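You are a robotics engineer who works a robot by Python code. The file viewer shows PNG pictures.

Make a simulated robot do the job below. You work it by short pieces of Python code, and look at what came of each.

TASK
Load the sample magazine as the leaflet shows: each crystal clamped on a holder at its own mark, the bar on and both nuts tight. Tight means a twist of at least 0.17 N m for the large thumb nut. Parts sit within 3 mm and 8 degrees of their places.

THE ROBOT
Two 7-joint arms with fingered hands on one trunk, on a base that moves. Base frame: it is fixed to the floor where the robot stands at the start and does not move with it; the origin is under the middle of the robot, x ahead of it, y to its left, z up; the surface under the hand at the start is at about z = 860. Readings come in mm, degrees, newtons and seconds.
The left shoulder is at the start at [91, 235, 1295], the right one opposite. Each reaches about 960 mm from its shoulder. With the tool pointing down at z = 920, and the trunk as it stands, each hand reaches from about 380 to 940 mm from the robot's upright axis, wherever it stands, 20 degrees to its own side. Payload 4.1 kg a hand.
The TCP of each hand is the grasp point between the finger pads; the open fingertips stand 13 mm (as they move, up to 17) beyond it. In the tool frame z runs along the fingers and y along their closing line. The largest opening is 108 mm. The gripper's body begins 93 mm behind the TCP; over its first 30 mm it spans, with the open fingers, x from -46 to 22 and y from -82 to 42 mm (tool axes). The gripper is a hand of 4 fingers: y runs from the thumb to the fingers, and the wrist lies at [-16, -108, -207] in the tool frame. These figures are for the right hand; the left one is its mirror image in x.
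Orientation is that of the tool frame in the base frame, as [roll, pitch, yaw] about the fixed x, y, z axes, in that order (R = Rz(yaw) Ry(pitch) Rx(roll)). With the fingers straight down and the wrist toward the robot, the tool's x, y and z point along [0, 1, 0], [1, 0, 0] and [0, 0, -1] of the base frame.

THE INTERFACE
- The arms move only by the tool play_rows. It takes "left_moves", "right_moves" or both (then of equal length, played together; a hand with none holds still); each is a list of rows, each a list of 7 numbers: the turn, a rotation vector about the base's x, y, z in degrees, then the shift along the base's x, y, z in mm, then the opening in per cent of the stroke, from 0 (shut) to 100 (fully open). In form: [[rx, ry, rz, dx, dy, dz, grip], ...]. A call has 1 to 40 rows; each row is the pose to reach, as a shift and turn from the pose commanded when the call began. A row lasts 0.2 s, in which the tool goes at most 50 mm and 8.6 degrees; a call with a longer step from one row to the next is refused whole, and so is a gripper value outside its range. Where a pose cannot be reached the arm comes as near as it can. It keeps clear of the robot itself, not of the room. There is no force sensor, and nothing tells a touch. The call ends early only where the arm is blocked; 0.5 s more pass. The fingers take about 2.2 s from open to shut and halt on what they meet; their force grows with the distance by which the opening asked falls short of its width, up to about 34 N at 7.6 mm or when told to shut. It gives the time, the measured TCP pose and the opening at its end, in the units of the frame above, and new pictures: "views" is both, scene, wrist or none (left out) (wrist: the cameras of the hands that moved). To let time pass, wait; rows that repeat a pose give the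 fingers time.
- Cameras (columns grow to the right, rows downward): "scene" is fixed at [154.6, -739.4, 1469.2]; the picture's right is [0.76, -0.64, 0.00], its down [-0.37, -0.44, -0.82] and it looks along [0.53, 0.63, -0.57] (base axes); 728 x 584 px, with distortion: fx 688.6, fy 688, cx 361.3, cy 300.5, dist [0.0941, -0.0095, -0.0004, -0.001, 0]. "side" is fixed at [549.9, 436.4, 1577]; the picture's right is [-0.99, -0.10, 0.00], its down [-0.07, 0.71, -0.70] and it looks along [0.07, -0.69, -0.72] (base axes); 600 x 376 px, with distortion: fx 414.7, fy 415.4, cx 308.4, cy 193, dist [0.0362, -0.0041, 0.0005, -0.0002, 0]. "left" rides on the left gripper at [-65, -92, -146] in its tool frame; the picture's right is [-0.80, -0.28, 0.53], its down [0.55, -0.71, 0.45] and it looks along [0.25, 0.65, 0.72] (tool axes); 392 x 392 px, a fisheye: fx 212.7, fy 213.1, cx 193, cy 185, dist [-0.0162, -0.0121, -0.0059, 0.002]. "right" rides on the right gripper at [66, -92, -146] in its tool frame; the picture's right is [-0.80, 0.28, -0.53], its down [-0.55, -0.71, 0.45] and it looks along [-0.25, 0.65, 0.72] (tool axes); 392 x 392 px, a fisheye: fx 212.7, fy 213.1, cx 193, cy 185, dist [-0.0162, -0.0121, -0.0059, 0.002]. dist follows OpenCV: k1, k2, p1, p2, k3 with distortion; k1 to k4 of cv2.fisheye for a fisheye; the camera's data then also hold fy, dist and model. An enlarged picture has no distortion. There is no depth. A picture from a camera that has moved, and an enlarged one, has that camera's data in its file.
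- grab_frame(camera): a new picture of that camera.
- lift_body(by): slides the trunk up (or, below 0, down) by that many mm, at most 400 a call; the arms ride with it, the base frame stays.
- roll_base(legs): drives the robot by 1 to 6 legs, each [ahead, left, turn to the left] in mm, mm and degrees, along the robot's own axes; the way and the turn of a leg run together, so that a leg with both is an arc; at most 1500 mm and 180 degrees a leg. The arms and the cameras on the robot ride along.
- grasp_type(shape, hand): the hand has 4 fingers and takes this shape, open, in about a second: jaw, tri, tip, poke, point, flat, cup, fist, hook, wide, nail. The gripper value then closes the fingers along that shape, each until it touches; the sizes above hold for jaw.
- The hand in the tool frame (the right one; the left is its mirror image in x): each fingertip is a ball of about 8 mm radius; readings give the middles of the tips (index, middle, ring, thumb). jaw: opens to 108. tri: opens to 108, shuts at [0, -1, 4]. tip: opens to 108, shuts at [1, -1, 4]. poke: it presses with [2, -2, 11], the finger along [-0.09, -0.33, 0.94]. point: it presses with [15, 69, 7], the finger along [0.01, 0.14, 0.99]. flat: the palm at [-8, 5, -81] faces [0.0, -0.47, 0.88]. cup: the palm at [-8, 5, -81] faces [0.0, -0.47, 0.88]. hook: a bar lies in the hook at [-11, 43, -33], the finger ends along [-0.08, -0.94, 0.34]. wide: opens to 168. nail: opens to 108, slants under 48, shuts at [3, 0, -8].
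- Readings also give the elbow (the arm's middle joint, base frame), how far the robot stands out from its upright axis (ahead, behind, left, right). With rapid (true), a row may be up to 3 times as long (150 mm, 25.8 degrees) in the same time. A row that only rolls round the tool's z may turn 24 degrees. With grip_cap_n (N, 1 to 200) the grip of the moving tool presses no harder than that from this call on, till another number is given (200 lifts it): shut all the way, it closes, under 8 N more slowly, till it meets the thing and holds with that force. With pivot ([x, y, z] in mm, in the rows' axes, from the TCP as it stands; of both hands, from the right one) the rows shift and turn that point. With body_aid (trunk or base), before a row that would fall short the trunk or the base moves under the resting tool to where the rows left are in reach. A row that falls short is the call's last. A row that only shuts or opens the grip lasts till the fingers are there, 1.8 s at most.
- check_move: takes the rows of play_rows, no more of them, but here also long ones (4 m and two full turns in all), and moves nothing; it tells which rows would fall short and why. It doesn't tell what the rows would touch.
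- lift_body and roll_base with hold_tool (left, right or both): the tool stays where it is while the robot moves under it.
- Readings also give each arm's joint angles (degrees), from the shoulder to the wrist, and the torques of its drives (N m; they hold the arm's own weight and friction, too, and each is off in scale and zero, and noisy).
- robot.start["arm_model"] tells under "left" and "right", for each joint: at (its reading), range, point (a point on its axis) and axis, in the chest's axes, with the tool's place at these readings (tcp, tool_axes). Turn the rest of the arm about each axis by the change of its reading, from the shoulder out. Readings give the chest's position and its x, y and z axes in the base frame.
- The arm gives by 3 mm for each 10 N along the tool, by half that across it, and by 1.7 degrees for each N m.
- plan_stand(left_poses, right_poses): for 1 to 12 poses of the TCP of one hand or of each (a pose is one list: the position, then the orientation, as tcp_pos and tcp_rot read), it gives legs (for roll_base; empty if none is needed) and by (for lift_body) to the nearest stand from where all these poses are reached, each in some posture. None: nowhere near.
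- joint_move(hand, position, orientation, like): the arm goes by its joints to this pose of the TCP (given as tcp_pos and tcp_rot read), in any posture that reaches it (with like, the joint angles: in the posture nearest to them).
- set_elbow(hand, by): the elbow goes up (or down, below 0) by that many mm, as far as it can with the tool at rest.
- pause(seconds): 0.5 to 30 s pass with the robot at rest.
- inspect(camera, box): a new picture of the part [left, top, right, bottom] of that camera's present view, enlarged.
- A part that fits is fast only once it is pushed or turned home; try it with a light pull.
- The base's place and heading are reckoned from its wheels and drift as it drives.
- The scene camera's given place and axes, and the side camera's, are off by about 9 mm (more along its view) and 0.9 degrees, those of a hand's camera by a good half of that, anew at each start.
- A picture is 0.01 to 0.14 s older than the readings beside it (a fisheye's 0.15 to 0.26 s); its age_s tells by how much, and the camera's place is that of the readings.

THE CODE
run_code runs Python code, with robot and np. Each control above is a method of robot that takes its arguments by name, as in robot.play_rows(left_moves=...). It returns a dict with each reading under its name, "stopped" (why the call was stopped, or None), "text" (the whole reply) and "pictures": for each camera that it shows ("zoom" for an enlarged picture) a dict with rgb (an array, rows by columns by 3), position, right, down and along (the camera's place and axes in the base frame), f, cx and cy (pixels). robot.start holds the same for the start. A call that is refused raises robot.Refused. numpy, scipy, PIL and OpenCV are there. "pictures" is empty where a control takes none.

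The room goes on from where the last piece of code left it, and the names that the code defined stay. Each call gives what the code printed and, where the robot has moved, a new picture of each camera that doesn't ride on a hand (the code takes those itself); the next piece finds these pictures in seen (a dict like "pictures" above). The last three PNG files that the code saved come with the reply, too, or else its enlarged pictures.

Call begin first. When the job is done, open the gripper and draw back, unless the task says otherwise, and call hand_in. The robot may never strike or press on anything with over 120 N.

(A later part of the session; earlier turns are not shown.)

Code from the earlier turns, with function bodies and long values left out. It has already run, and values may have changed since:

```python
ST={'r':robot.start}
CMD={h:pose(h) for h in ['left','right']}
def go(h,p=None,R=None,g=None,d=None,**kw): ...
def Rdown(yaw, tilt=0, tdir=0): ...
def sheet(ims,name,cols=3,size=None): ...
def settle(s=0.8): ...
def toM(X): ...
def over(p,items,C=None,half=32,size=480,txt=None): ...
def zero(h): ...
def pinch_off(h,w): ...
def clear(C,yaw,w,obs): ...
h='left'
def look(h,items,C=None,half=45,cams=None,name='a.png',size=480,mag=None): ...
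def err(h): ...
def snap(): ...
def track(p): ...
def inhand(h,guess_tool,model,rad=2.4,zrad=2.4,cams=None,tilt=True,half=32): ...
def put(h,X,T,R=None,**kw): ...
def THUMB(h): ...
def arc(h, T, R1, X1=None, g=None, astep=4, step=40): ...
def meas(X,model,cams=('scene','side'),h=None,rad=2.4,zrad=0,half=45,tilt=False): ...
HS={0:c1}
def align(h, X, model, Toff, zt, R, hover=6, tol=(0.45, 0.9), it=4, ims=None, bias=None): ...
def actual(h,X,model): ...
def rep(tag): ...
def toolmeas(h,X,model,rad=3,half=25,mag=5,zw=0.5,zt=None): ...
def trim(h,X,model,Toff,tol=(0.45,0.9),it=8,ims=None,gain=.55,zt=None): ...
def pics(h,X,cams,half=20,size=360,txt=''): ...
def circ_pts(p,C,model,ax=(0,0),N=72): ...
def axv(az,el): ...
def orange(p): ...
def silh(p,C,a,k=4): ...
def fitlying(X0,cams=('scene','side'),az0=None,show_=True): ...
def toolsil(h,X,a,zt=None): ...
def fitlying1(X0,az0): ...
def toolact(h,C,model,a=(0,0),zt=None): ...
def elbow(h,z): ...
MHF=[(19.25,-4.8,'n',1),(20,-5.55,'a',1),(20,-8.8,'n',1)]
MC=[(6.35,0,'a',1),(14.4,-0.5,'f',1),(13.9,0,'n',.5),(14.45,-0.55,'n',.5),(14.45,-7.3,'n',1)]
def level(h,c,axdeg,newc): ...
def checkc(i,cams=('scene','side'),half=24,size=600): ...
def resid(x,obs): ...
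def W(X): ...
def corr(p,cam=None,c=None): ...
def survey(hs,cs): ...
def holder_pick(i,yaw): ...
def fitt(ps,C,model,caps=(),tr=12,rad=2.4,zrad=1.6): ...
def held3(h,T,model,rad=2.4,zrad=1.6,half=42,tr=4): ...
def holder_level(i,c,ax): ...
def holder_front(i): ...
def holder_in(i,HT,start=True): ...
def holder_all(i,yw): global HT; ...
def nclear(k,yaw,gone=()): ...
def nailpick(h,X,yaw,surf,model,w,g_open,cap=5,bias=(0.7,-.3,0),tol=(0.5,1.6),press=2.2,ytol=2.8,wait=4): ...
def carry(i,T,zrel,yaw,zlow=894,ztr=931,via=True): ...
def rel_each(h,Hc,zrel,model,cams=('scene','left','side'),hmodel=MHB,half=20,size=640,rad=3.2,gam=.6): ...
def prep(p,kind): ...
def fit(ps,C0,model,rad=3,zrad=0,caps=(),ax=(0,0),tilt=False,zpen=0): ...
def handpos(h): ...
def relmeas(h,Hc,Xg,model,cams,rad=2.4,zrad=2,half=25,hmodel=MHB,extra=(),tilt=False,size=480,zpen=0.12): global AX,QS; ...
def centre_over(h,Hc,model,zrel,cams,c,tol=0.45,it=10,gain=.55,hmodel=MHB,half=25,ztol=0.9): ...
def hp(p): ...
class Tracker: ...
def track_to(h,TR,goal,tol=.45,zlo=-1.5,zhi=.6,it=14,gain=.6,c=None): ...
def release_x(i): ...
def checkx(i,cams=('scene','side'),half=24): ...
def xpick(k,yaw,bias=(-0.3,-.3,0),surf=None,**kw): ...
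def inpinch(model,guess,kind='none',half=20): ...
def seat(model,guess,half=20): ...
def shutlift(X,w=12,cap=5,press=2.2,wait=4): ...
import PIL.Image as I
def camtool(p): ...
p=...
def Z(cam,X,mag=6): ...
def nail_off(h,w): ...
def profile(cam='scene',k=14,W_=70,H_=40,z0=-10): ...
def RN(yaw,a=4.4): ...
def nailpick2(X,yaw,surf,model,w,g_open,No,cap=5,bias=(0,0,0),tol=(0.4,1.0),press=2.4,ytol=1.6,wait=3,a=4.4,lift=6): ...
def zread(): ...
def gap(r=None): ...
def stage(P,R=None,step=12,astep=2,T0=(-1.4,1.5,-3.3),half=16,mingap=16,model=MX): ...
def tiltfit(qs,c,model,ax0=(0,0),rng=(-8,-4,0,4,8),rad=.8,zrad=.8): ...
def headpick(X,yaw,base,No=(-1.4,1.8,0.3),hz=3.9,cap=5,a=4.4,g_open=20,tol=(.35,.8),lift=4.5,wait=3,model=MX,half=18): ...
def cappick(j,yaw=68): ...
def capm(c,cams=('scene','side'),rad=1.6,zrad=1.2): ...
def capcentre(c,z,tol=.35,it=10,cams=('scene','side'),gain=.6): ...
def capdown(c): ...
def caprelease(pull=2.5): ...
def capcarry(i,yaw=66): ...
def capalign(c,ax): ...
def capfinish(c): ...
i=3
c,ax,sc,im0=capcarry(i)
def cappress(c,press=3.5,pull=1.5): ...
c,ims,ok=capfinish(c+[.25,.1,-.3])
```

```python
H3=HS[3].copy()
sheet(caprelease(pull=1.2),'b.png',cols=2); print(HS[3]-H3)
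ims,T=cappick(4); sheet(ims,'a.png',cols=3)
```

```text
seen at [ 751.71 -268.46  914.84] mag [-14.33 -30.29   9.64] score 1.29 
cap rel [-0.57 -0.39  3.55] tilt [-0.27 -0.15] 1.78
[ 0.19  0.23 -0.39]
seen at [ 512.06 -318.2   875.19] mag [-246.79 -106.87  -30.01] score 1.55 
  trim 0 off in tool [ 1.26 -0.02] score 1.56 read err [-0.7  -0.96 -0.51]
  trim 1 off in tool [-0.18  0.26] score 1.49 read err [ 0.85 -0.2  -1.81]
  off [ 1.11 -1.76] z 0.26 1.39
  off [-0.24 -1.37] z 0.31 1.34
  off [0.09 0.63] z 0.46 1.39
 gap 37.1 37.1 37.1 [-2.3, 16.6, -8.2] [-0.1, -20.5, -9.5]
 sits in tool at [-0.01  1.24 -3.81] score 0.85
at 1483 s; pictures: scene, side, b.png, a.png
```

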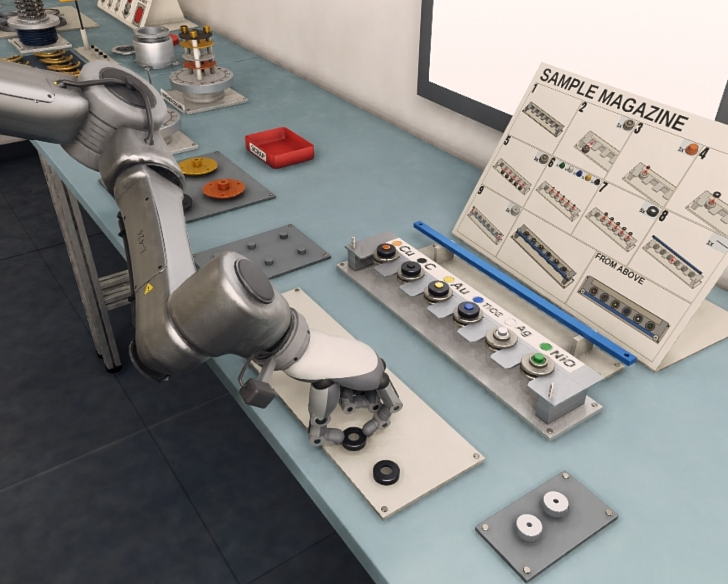

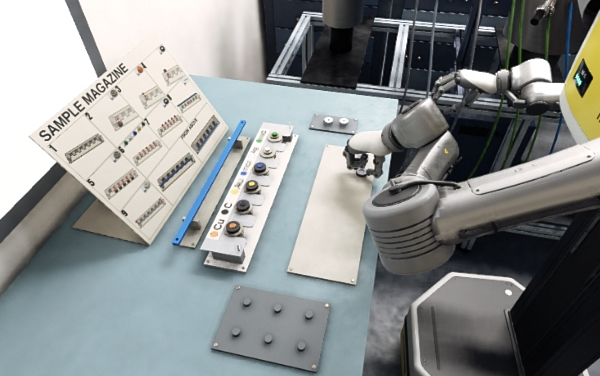

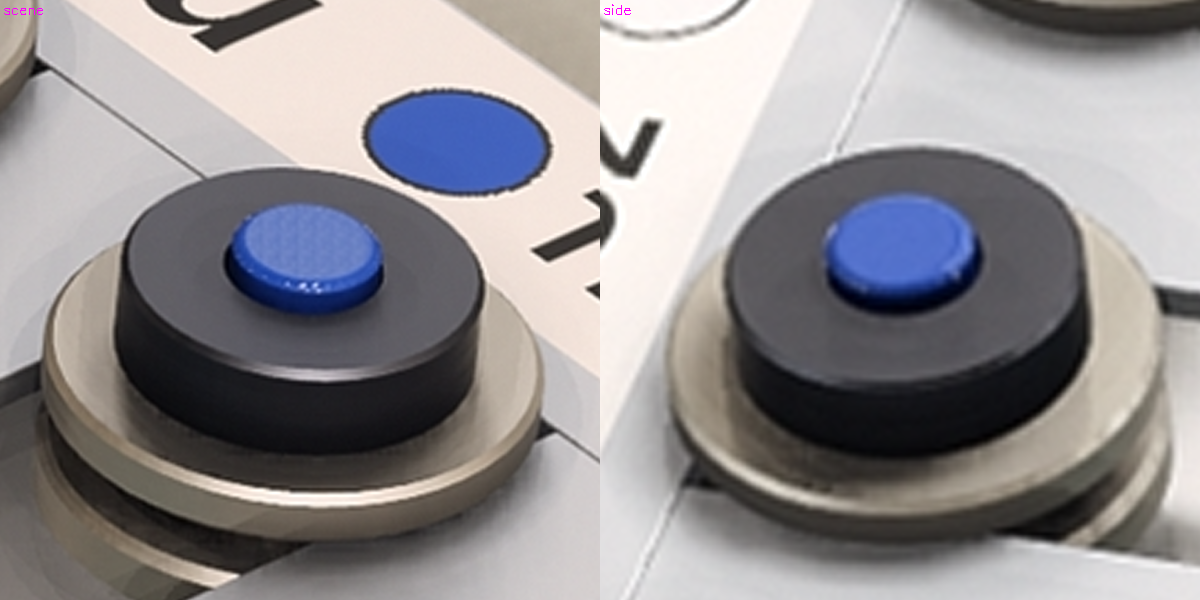

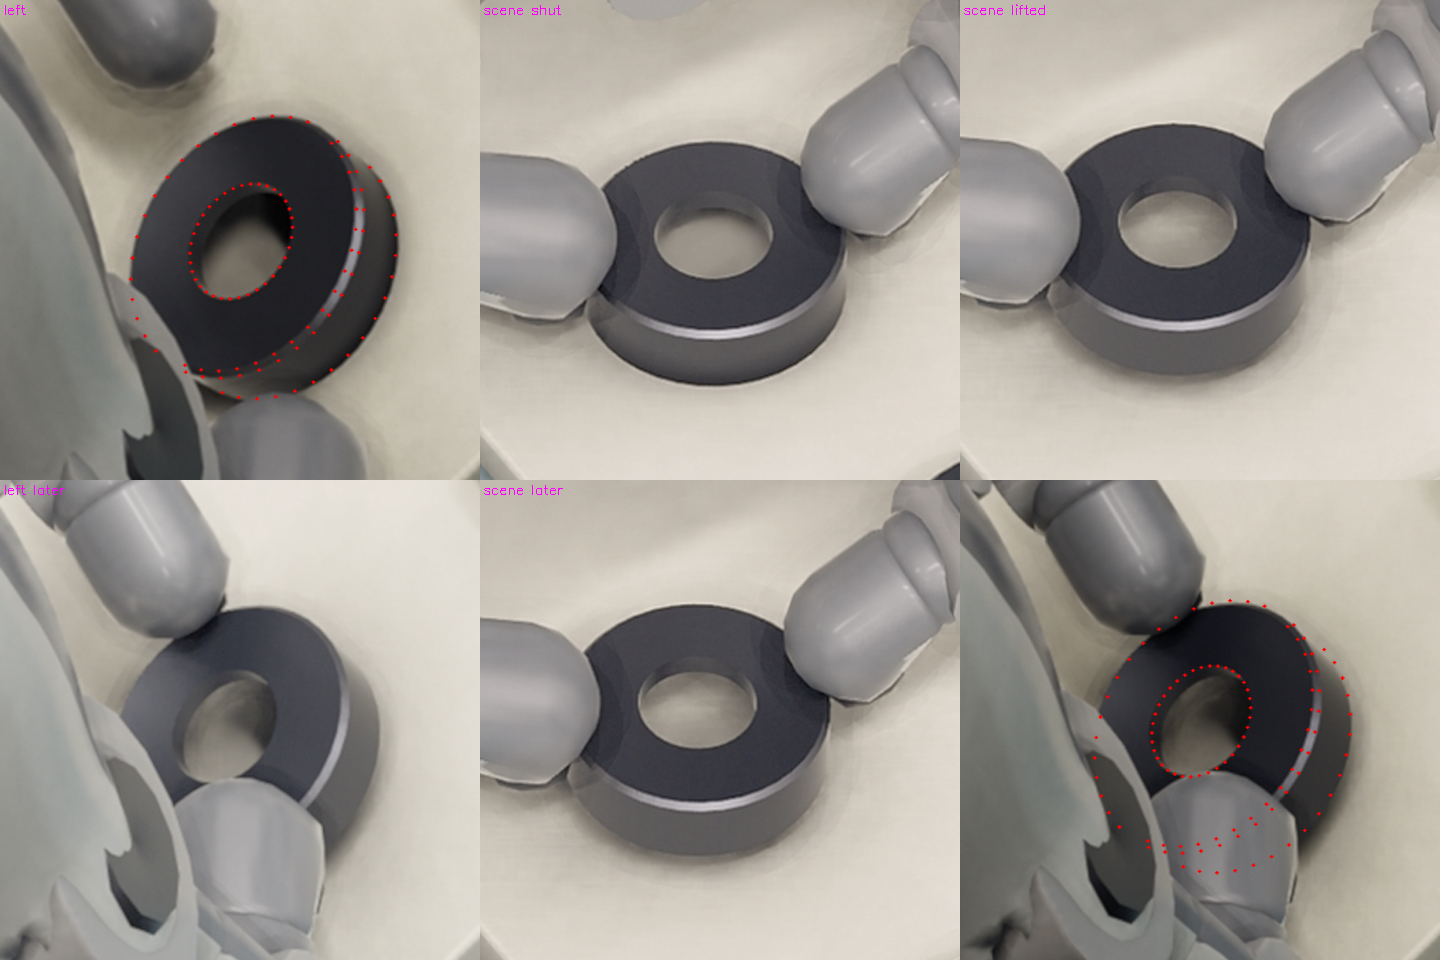

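```python
HS[3]=H3
i=4; Hc=HS[i]
c,ax,sc,im0=capcarry(i); sheet(im0,'b.png',cols=2)
def capalign(c,ax):
    level(h,c,np.degrees(ax),Hc+[0,0,14.5]); c,im=capm(Hc+[0,0,14.5],rad=3.2,zrad=1.6)
    if np.hypot(*np.degrees(AX))>2.5: level(h,c,np.degrees(AX)*.7,Hc+[0,0,13]); c,im=capm(Hc+[0,0,13],rad=2.4)
    return capcentre(c,9.4,tol=.5,gain=.45)
if sc>1.25:
    c,im,ok=capalign(c,ax); print(ok,gap()); sheet(im,'a.png',cols=2)
```

```text
gap 37.1
gap 36.6
  rel [-0.41 -0.54 16.1 ] guess [ 0.   0.  16.5] score 1.37 open 19.4 err [1.25 0.11 0.13] [ 3.98 -4.85]
    1.69 [ 0.47 -0.05 16.37] [-4.02 -8.85]
    1.48 [ 0.54 -0.17 16.16] [-4.02 -4.85]
    1.45 [ 0.17 -0.08 16.19] [-0.02 -8.85]
    1.45 [ 0.59  0.08 16.15] [ -4.02 -12.85]
[ 0.47 -0.04 16.37] 1.6909633232219812 [-4.01 -8.97]
  rel [-0.16  0.02 14.21] guess [ 0.   0.  14.5] score 1.59 open 19.3 err [1.52 0.02 0.33] [-0.57 -1.16]
  rel [-0.32 -0.49  9.08] guess [-0.1  -0.08 10.12] score 1.40 open 19.3 err [ 0.26 -1.39 -0.78] [-0.5  -1.18]
True 36.6
at 1495 s; pictures: scene, side, b.png, a.png
```

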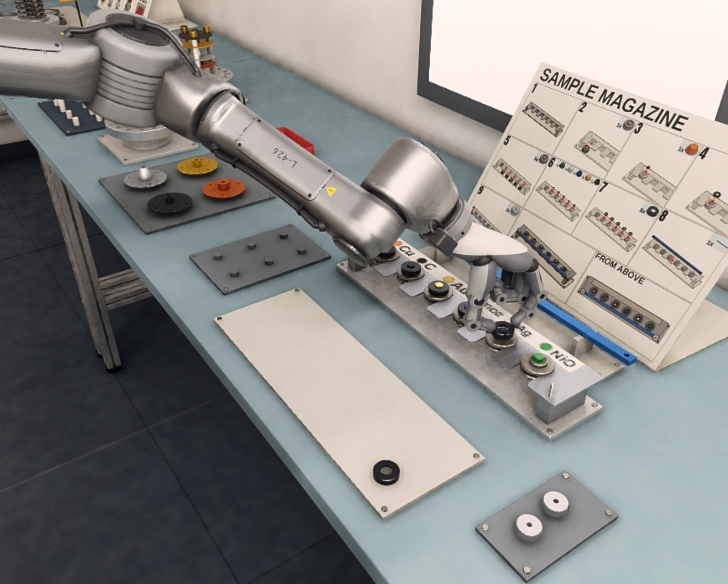

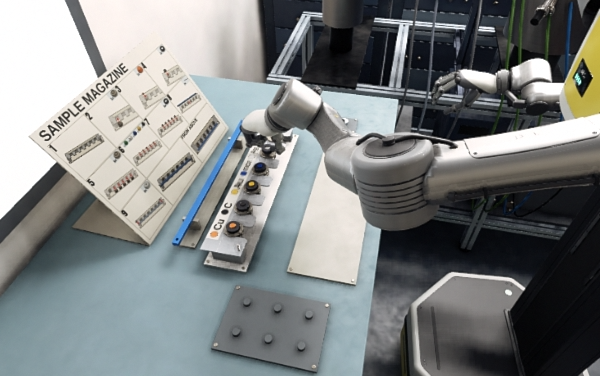

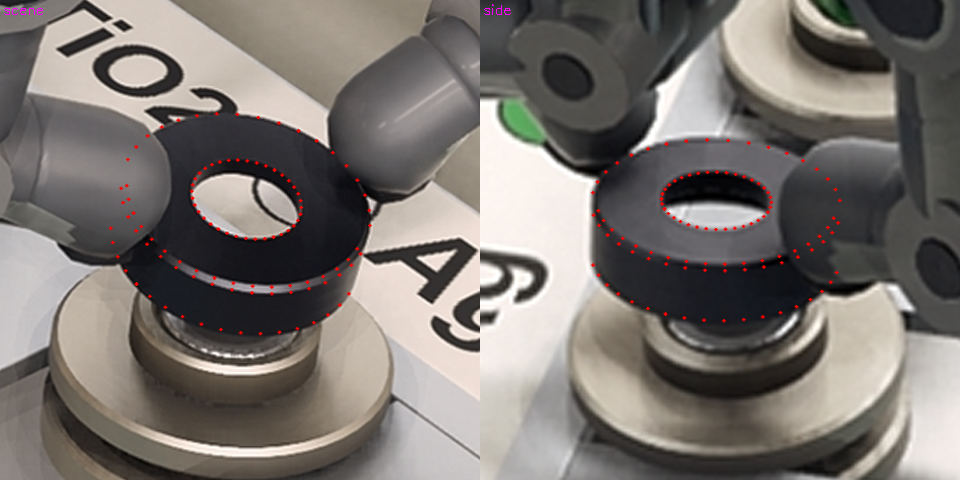

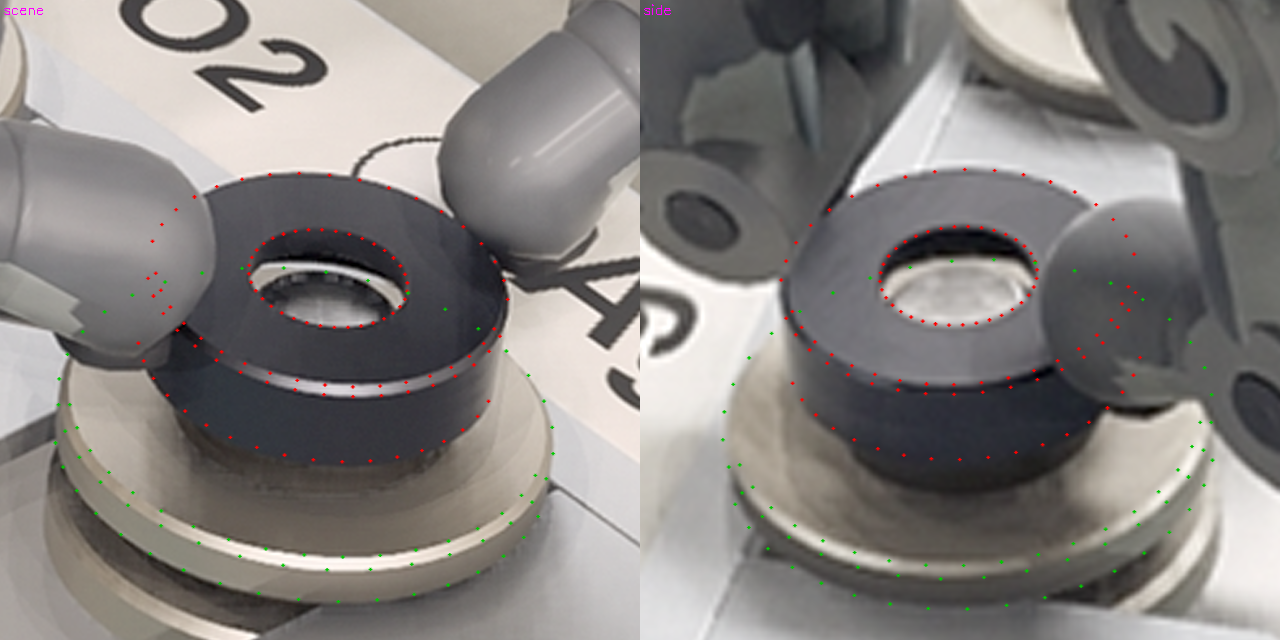

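```python
c,ims,ok=capfinish(c); print(ok); sheet(ims,'a.png',cols=3,size=480)
```

```text
rel [-0.24 -0.1   7.67] guess [-0.32 -0.49  7.04] score 1.49 open 19.3 err [ 0.26 -0.69 -1.08] [-0.39 -0.74]
  rel [ 0.   -0.15  5.  ] guess [-0.24 -0.1   5.8 ] score 1.50 open 19.3 err [ 0.66 -0.29  0.02] [ 1.47 -0.33]
  rel [ 0.06 -0.04  4.91] guess [ 0.   -0.15  3.3 ] score 1.30 open 19.3 err [ 1.46 -1.79  0.62] [ 1.62 -1.81]
  rel [ 0.19 -0.05  4.79] guess [ 0.06 -0.04  3.4 ] score 1.26 open 21.6 err [ 0.96 -1.29  1.13] [ 0.33 -2.59]
False
at 1501 s; pictures: scene, side, a.png
```

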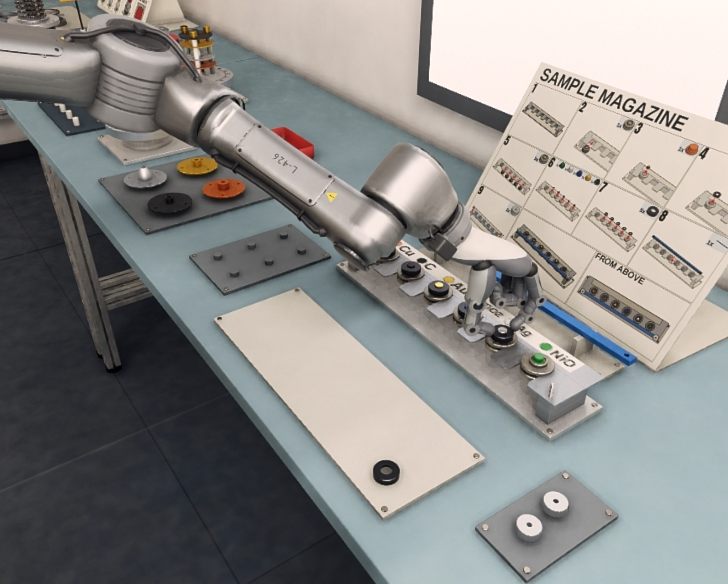

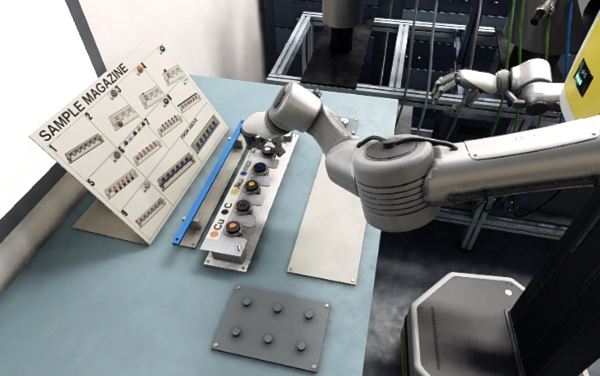

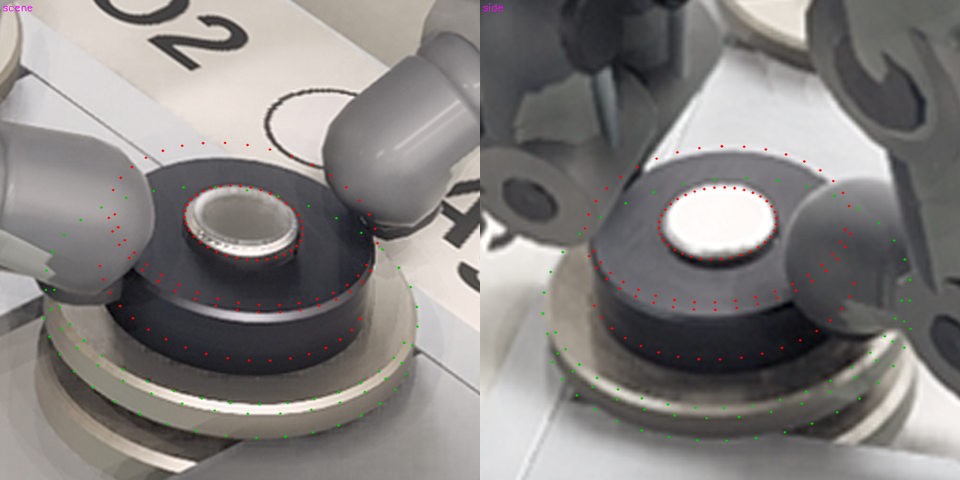

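```python
MCO=[m for m in MC if m[0]>10]
def capm(c,cams=('scene','side'),rad=1.6,zrad=1.2):
    return relmeas(h,Hc,c,MC if (c-Hc)[2]>6.5 else MCO,list(cams),rad=rad,zrad=zrad,half=26,hmodel=MHF,zpen=.03,tilt=True,size=640)
c=Hc+[0,0,3.2]
c2,ims=cappress(c,press=2.0,pull=3.0); sheet(ims,'a.png',cols=2,size=480)
```

```text
rel [-0.27 -0.11  3.17] guess [0.  0.  3.2] score 1.45 open 21.6 err [ 0.16 -0.59  3.33] [ 0.09 -0.23]
pressed 37.4
  rel [-0.11 -0.29  3.54] guess [0. 0. 4.] score 1.49 open 20.3 err [ 0.66 -0.99 -0.37] [ 0.32 -0.59]
pulled 36.0
at 1504 s; pictures: scene, side, a.png
```

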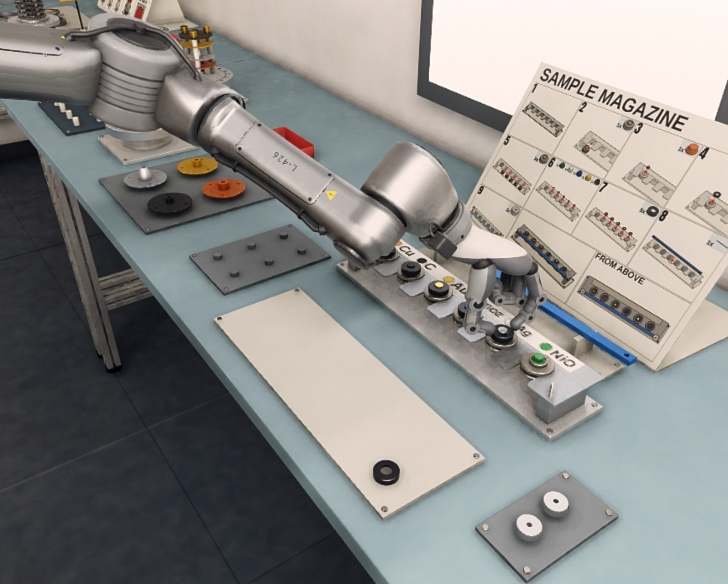

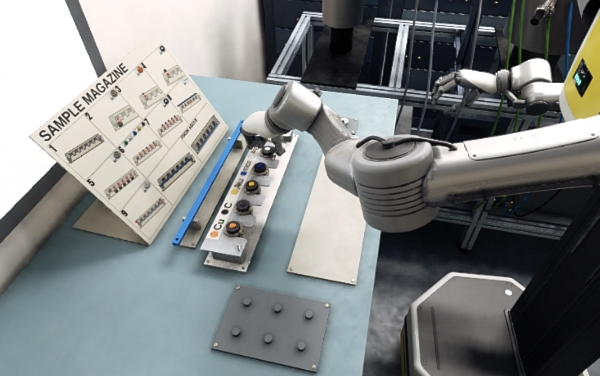

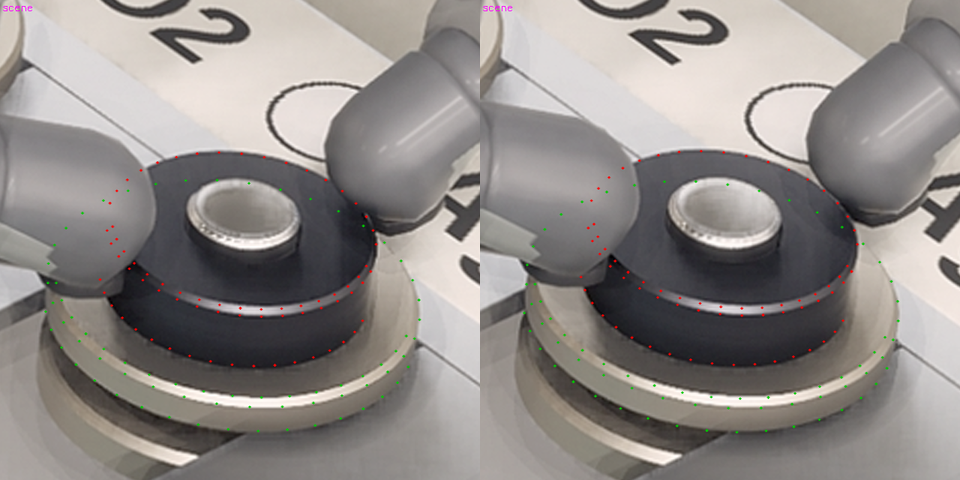

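```python
H4=HS[4].copy()
sheet(caprelease(pull=1.0),'b.png',cols=2); print(HS[4]-H4); HS[4]=H4
ims,T=cappick(5,yaw=64); sheet(ims,'a.png',cols=3)
```

```text
seen at [ 744.8  -330.35  914.76] mag [-14.18 -92.56   9.56] score 1.35 
cap rel [-0.47 -0.34  3.54] tilt [-0.32  0.  ] 1.71
[ 0.35  0.22 -0.4 ]
seen at [ 507.9  -372.98  875.18] mag [-244.72 -161.76  -30.02] score 1.56 
  trim 0 off in tool [1.28 0.46] score 1.39 read err [ 0.86 -0.6  -1.71]
  trim 1 off in tool [ 0.23 -0.38] score 1.40 read err [ 0.08 -0.16 -2.23]
  off [-0.21 -0.32] z 1.66 1.39
  off [-0.42  0.07] z 0.19 1.42
 gap 36.7 36.7 36.7 [-2.5, 17.9, -6.5] [0.5, -18.8, -8.8]
 sits in tool at [-0.57  1.61 -3.79] score 1.05
at 1526 s; pictures: scene, side, b.png, a.png
```

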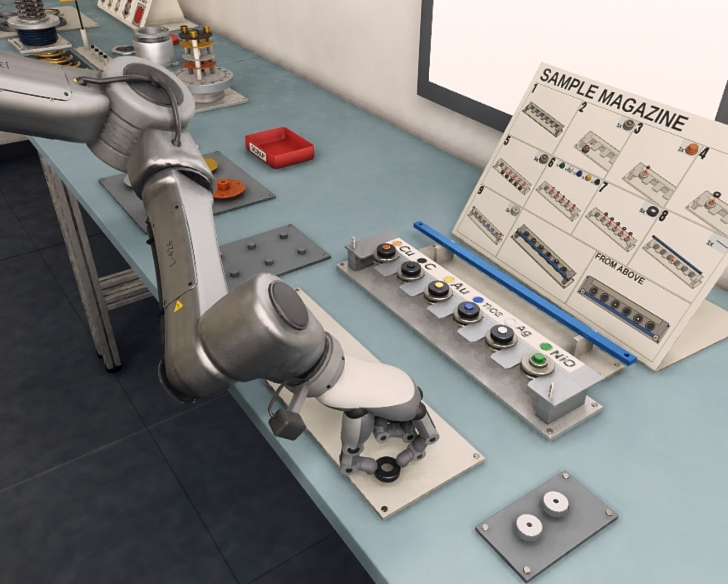

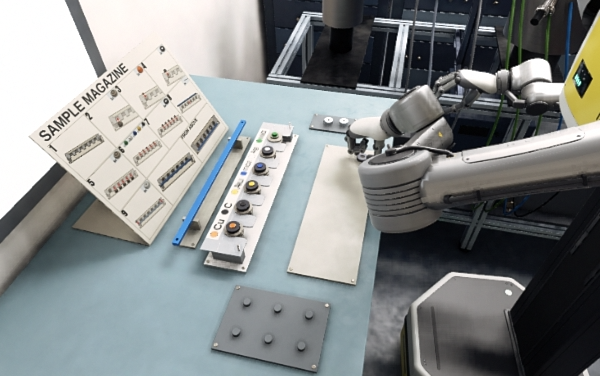

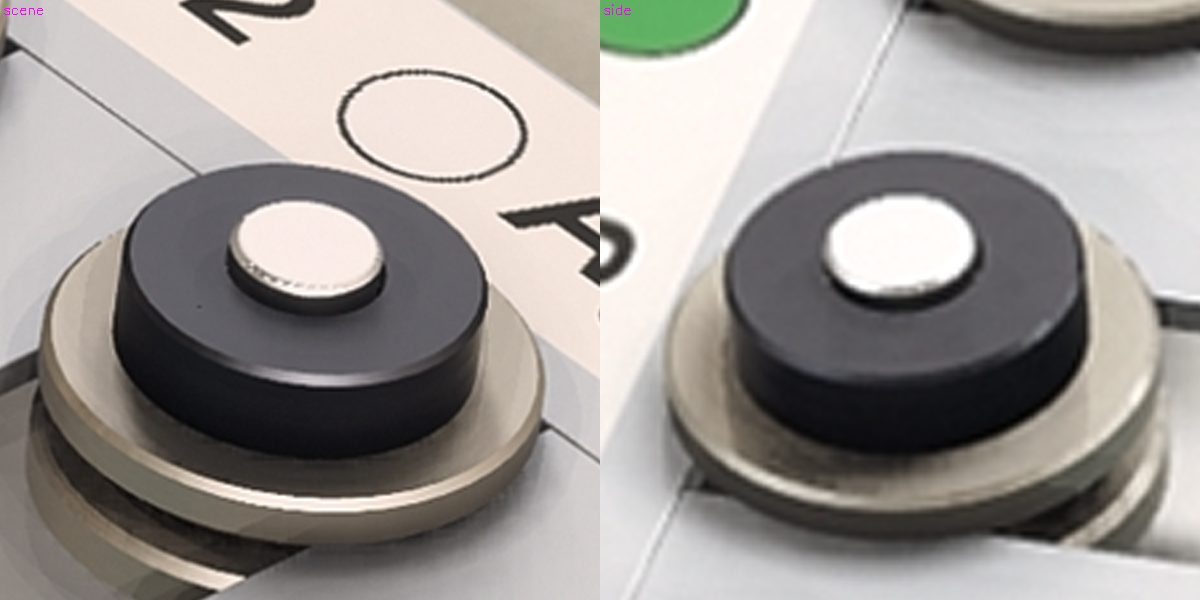

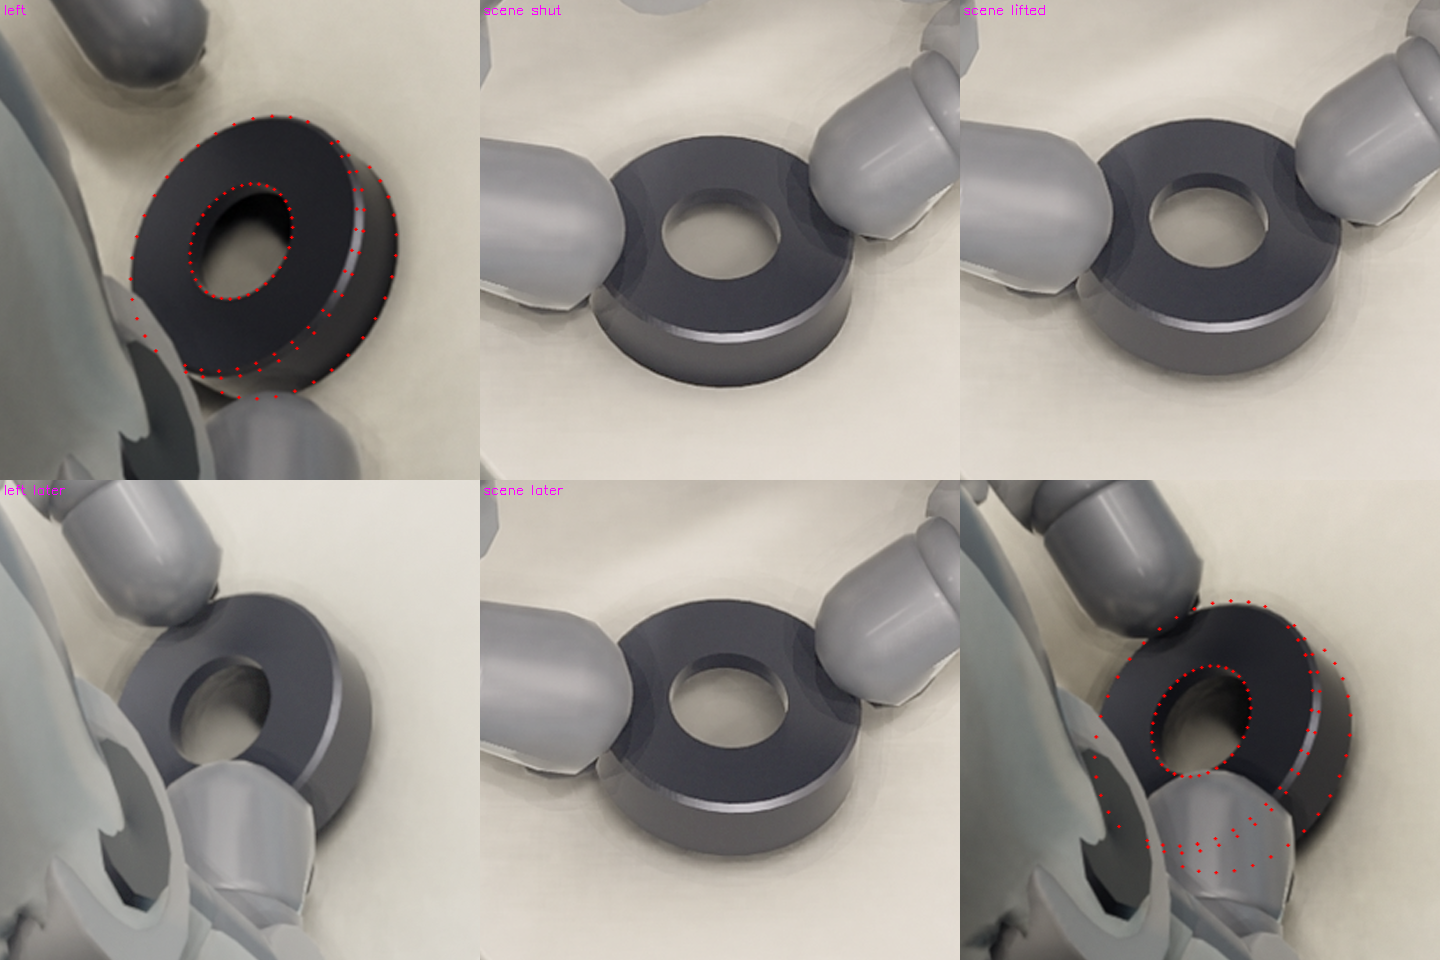

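```python
i=5; Hc=HS[i]
c,ax,sc,im0=capcarry(i); sheet(im0,'b.png',cols=2)
if sc>1.25:
    c,im,ok=capalign(c,ax); print(ok,gap()); sheet(im,'a.png',cols=2)
```

```text
gap 36.7
gap 36.7
  rel [ 0.37 -0.5  15.42] guess [ 0.   0.  16.5] score 1.71 open 19.2 err [ 1.03 -1.22 -0.36] [-2.52 -6.67]
    1.77 [ 0.36 -0.5  15.42] [-2.52 -6.67]
    1.58 [ 0.38 -0.47 15.35] [-6.52 -6.67]
    1.5 [ 0.36 -0.52 15.29] [ -2.52 -10.67]
    1.49 [ 0.41 -0.62 15.35] [-6.52 -2.67]
[ 0.37 -0.5  15.42] 1.7748065687912349 [-2.59 -6.65]
  rel [-0.53 -0.02 14.22] guess [ 0.   0.  14.5] score 1.67 open 21.3 err [ 1.78 -0.6  -1.06] [-1.83 -1.13]
  rel [ 0.43 -0.24 10.54] guess [-0.41 -0.01 10.12] score 1.50 open 21.3 err [ 1.96 -1.61 -0.16] [-1.75 -1.43]
  rel [ 0.05  0.1  11.25] guess [ 0.12 -0.13 10.03] score 1.50 open 21.3 err [ 1.88 -1.52  0.65] [-1.89 -1.24]
  rel [ 0.21 -0.36  9.98] guess [-0.09  0.05 10.42] score 1.47 open 21.3 err [ 1.62 -1.47  0.29] [-1.72 -1.45]
  rel [-0.22 -0.03  9.68] guess [-0.01 -0.2   9.72] score 1.46 open 21.3 err [ 1.43 -1.34  0.15] [-1.68 -1.36]
True 37.0
at 1540 s; pictures: scene, side, b.png, a.png
```

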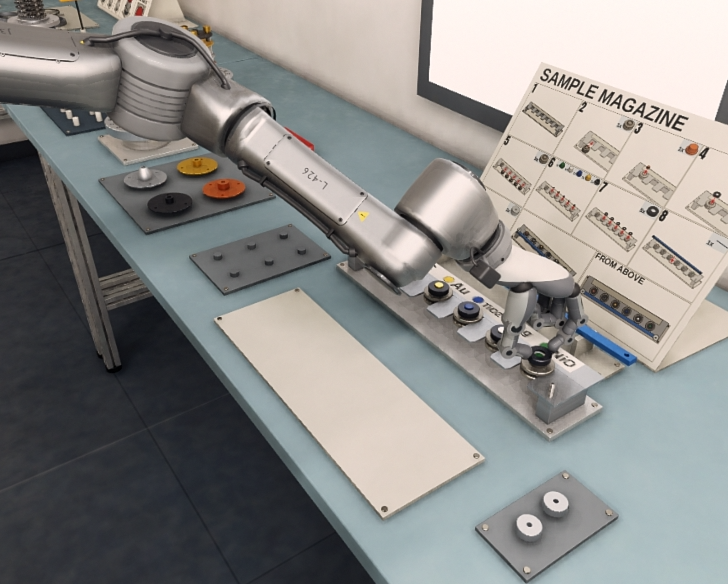

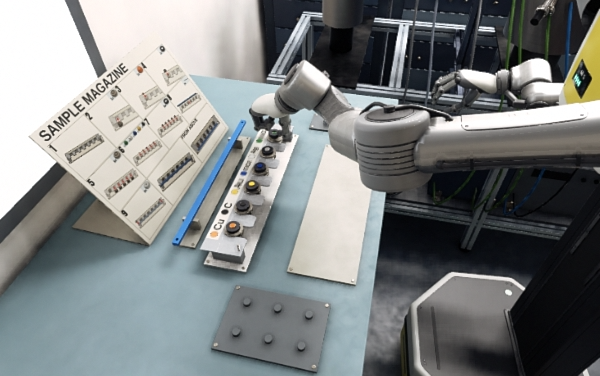

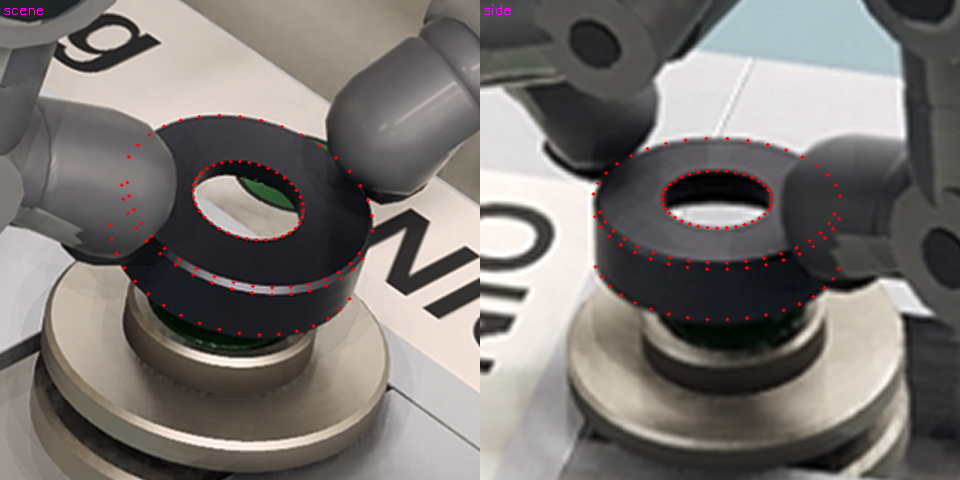

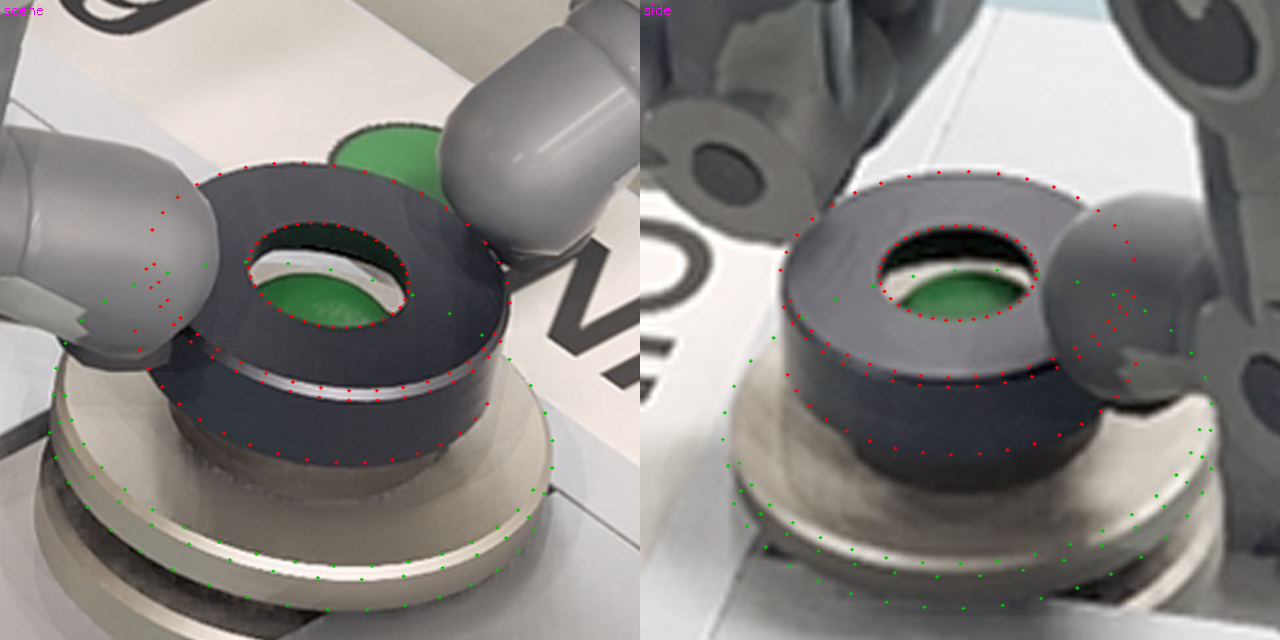

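```python
c,ims,ok=capfinish(c); print(ok); sheet(ims,'a.png',cols=3,size=480)
```

```text
rel [-0.11 -0.34  6.17] guess [-0.22 -0.03  7.64] score 1.41 open 19.9 err [ 1.23 -0.54 -1.55] [ 0.37 -0.28]
  rel [-0.27 -0.77  4.38] guess [-0.11 -0.34  4.3 ] score 1.37 open 19.6 err [ 1.43 -1.44 -0.35] [-0.51 -3.19]
  rel [-0.33 -0.2   3.29] guess [-0.27 -0.77  2.68] score 1.54 open 20.6 err [ 1.03 -1.24  0.35] [-0.41  0.32]
  rel [-0.38 -0.2   3.29] guess [-0.33 -0.2   3.29] score 1.53 open 20.6 err [ 1.13 -1.14  3.65] [-0.17  0.21]
pressed 36.7
  rel [-0.45  0.33  3.43] guess [-0.33 -0.2   4.09] score 1.52 open 18.8 err [ 1.93 -0.84 -0.15] [-1.22  0.35]
pulled 35.8
True
at 1548 s; pictures: scene, side, a.png
```

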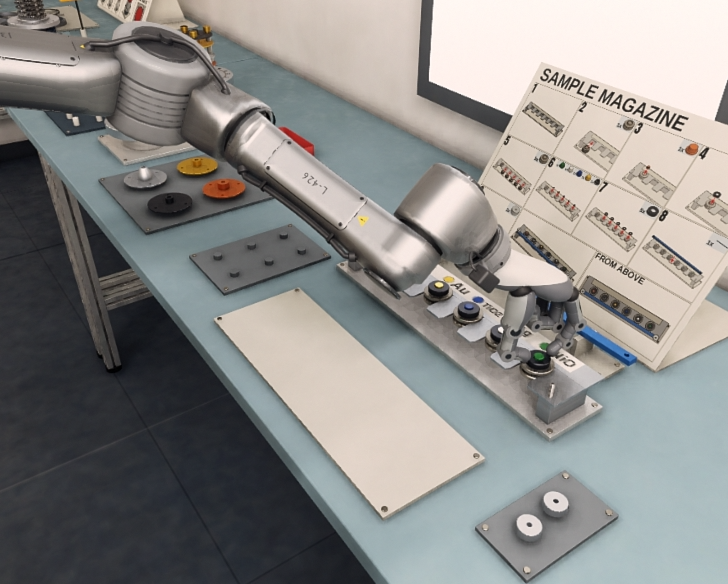

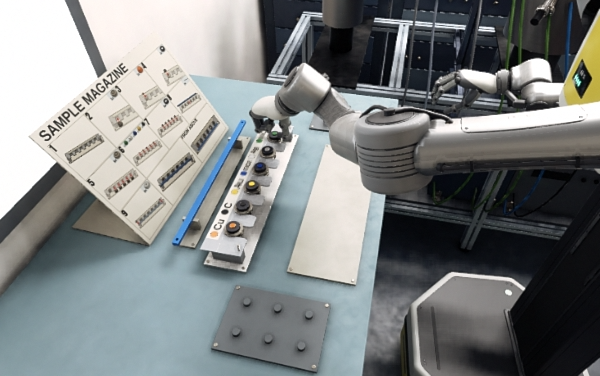

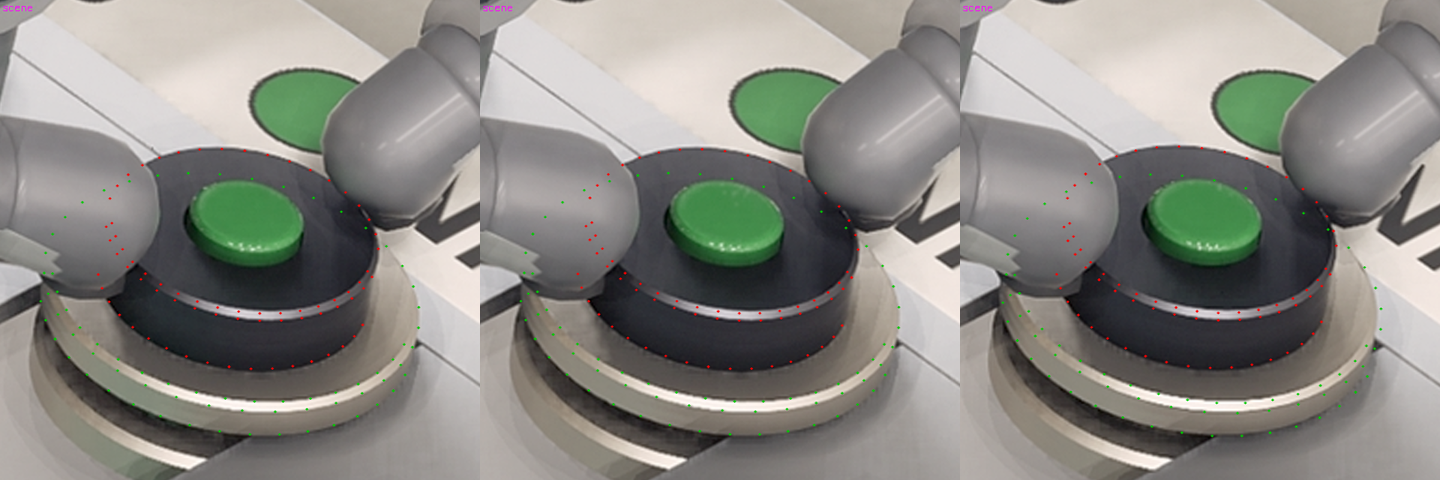

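```python
go(h,d=[0,0,1.0],quiet=True); settle(.6); c3,im=capm(c,rad=1.2,zrad=2); print(gap())
H5=HS[5].copy()
caprelease(pull=2.0 if gap()>33 else 0); HS[5]=H5
go(h,[480,250,1100],Rdown(90),quiet=True); settle(.6)
ims=[]
for k in range(6):
    ps=[Z(cn,HS[k]) for cn in('scene','side')]; c,sc,ax=fit(ps,HS[k]+[0,0,3.2],MCO,rad=1.2,zrad=1.2,tilt=True); print(k,'cap mag',toM(c),np.degrees(ax),round(sc,2))
    ims.append(over(ps[0],[],C=HS[k],half=24,size=240,txt=str(k)))
sheet(ims,'a.png',cols=6)
p=robot.inspect(camera='scene',box=[440,150,728,380])['pictures']['zoom']; I.fromarray(p['rgb']).save('b.png')
p=robot.inspect(camera='side',box=[20,120,220,245])['pictures']['zoom']; I.fromarray(p['rgb']).save('c.png')
```

```text
rel [-0.53  0.15  3.47] guess [-0.45  0.33  3.43] score 1.54 open 18.7 err [ 1.93 -0.94 -1.15] [-1.18  0.34]
35.8
seen at [ 737.86 -391.3   914.58] mag [ -14.17 -153.91    9.38] score 1.35 
cap rel [-0.7  -0.41  3.71] tilt [-0.28 -0.09] 1.8
STOPPED None
['left_tcp_pos: [521.4, 52.9, 1058.9]', 'left_tcp_rot: [-179.9, 0.1, 83.6]', 'left_joint angles: [115.4, 82.1, -147.0, 143.8, 19.2, -45.0, 109.2]', 'left hand out of reach, approached as far as the arm can: row 11 (row 11: joint 3, 4 at its end (1 is at the shoulder); short by 19.0 mm and 1.0 degrees)']
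Traceback (most recent call last):
  File "code170", line 4, in <module>
    go(h,[480,250,1100],Rdown(90),quiet=True); settle(.6)
    ~~^^^^^^^^^^^^^^^^^^^^^^^^^^^^^^^^^^^^^^^
  File "code4", line 46, in go
    return play(h,[(p,CMD[h][1] if R is None else R,GR[h] if g is None else g)],**kw)
  File "code11", line 17, in play
    raise RuntimeError('stopped')
RuntimeError: stopped
at 1559 s; pictures: scene, side, 3537_zoom.png, 3538_zoom.png, 3539_zoom.png
```

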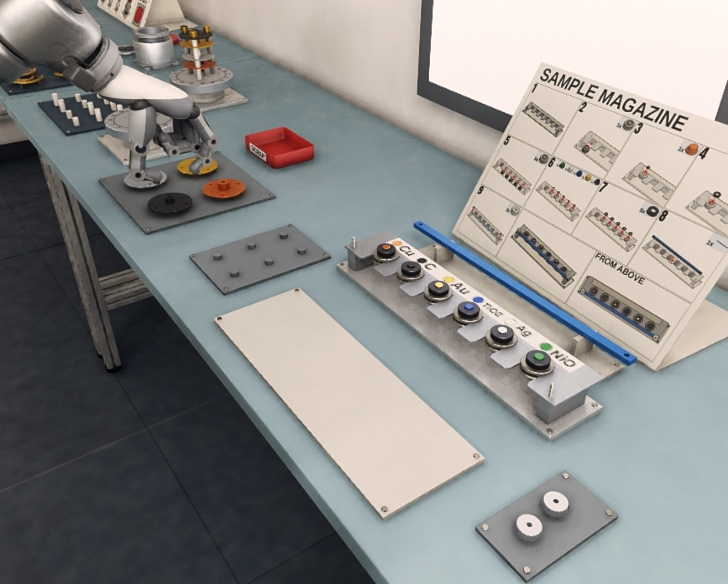

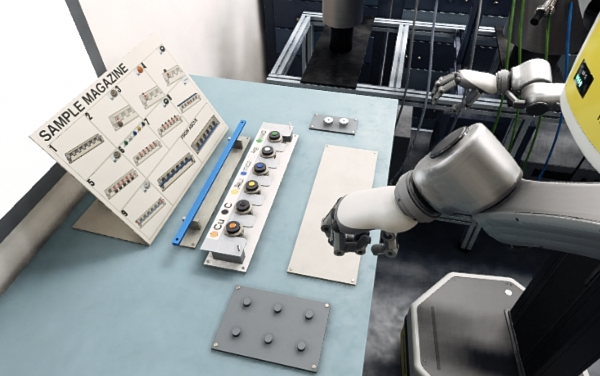

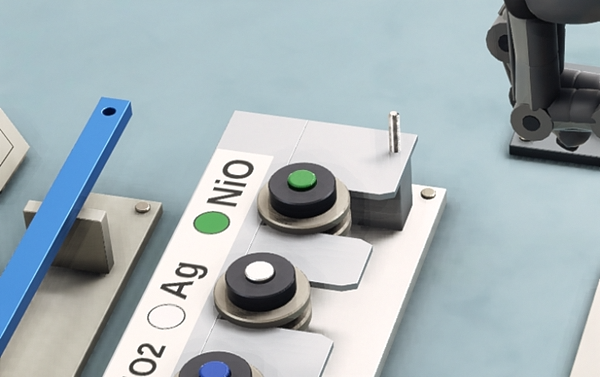

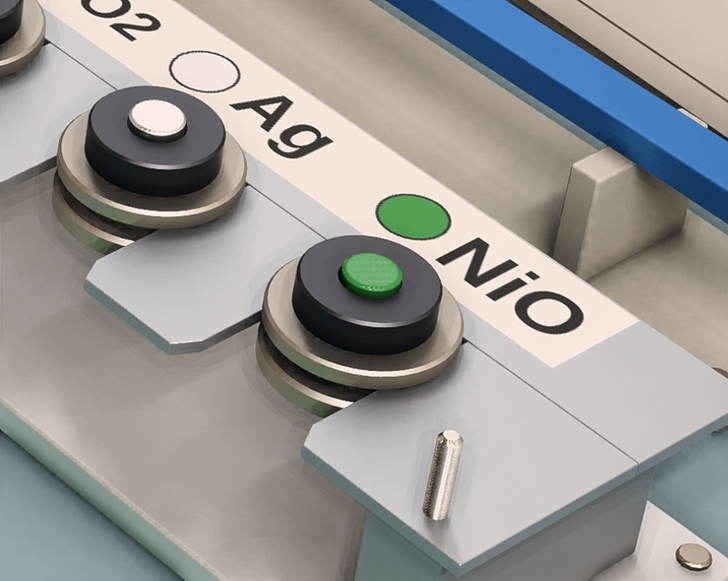

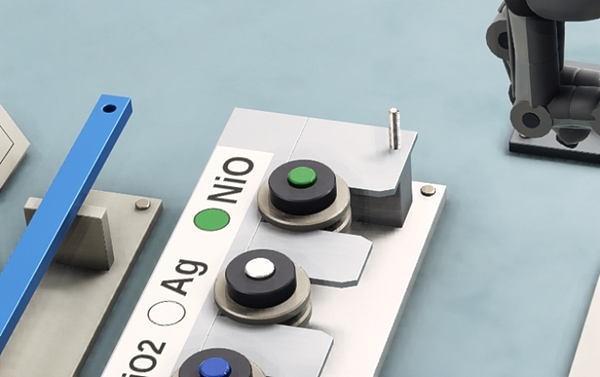

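```python
settle(.5); print(ST['r']['left_elbow'],ST['r']['left_joint angles'],ST['r']['chest position'])
ims=[]
for k in range(6):
    ps=[Z(cn,HS[k]) for cn in('scene','side')]; c,sc,ax=fit(ps,HS[k]+[0,0,3.2],MCO,rad=1.2,zrad=1.2,tilt=True); print(k,'cap mag',toM(c),np.degrees(ax),round(sc,2))
    ims.append(over(ps[0],[],C=HS[k],half=24,size=240,txt=str(k)))
sheet(ims,'a.png',cols=6)
p=robot.inspect(camera='scene',box=[450,170,728,380])['pictures']['zoom']; I.fromarray(p['rgb']).save('b.png')
p=robot.inspect(camera='side',box=[20,110,230,245])['pictures']['zoom']; I.fromarray(p['rgb']).save('c.png')
print(robot.start['arm_model']['left'])
```

```text
[285.0, 321.1, 1468.3] [115.4, 82.1, -147.0, 143.8, 19.2, -45.0, 109.2] [22.1, -214.8, 1289.5]
0 cap mag [-14.78 154.43  13.37] [-0.46  0.05] 1.75
1 cap mag [-14.83  93.26  13.13] [-0.87 -0.82] 1.76
2 cap mag [-14.75  31.05  13.05] [-0.9  -0.83] 1.77
3 cap mag [-14.82 -30.69  13.13] [-0.53  0.07] 1.76
4 cap mag [-14.69 -92.98  13.11] [-0.5   0.14] 1.76
5 cap mag [ -14.72 -154.26   12.93] [-0.52  0.26] 1.79
{'at': [70.99, 39.27, -50.31, 121.92, 50.62, -107.11, 80.7], 'range': [[-66.0, 170.0], [-23.0, 147.0], [-147.0, 147.0], [2.0, 144.0], [-164.0, 164.0], [-115.0, 115.0], [-172.0, 172.0]], 'point': [[65.6, 167.1, 0.3], [86.1, 236.4, 14.3], [186.8, 287.9, -5.7], [437.0, 381.8, -43.8], [462.6, 280.3, -9.1], [501.2, 79.3, 103.7], [534.6, 79.2, 60.0]], 'axis': [[0.001, -0.9557, -0.2944], [0.3227, -0.2783, 0.9047], [-0.8767, -0.4481, 0.1748], [-0.0205, -0.3283, -0.9444], [0.0557, 0.9427, -0.3289], [-0.7846, -0.1624, -0.5984], [-0.6066, 0.0011, 0.795]], 'slides': [False, False, False, False, False, False, False], 'tcp': [610.7, 62.8, -102.6], 'tool_axes': [[0.0, 1.0, -0.0014], [1.0, 0.0, 0.006], [0.006, -0.0014, -1.0]]}
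at 1559 s; pictures: scene, side, a.png, b.png, c.png
```

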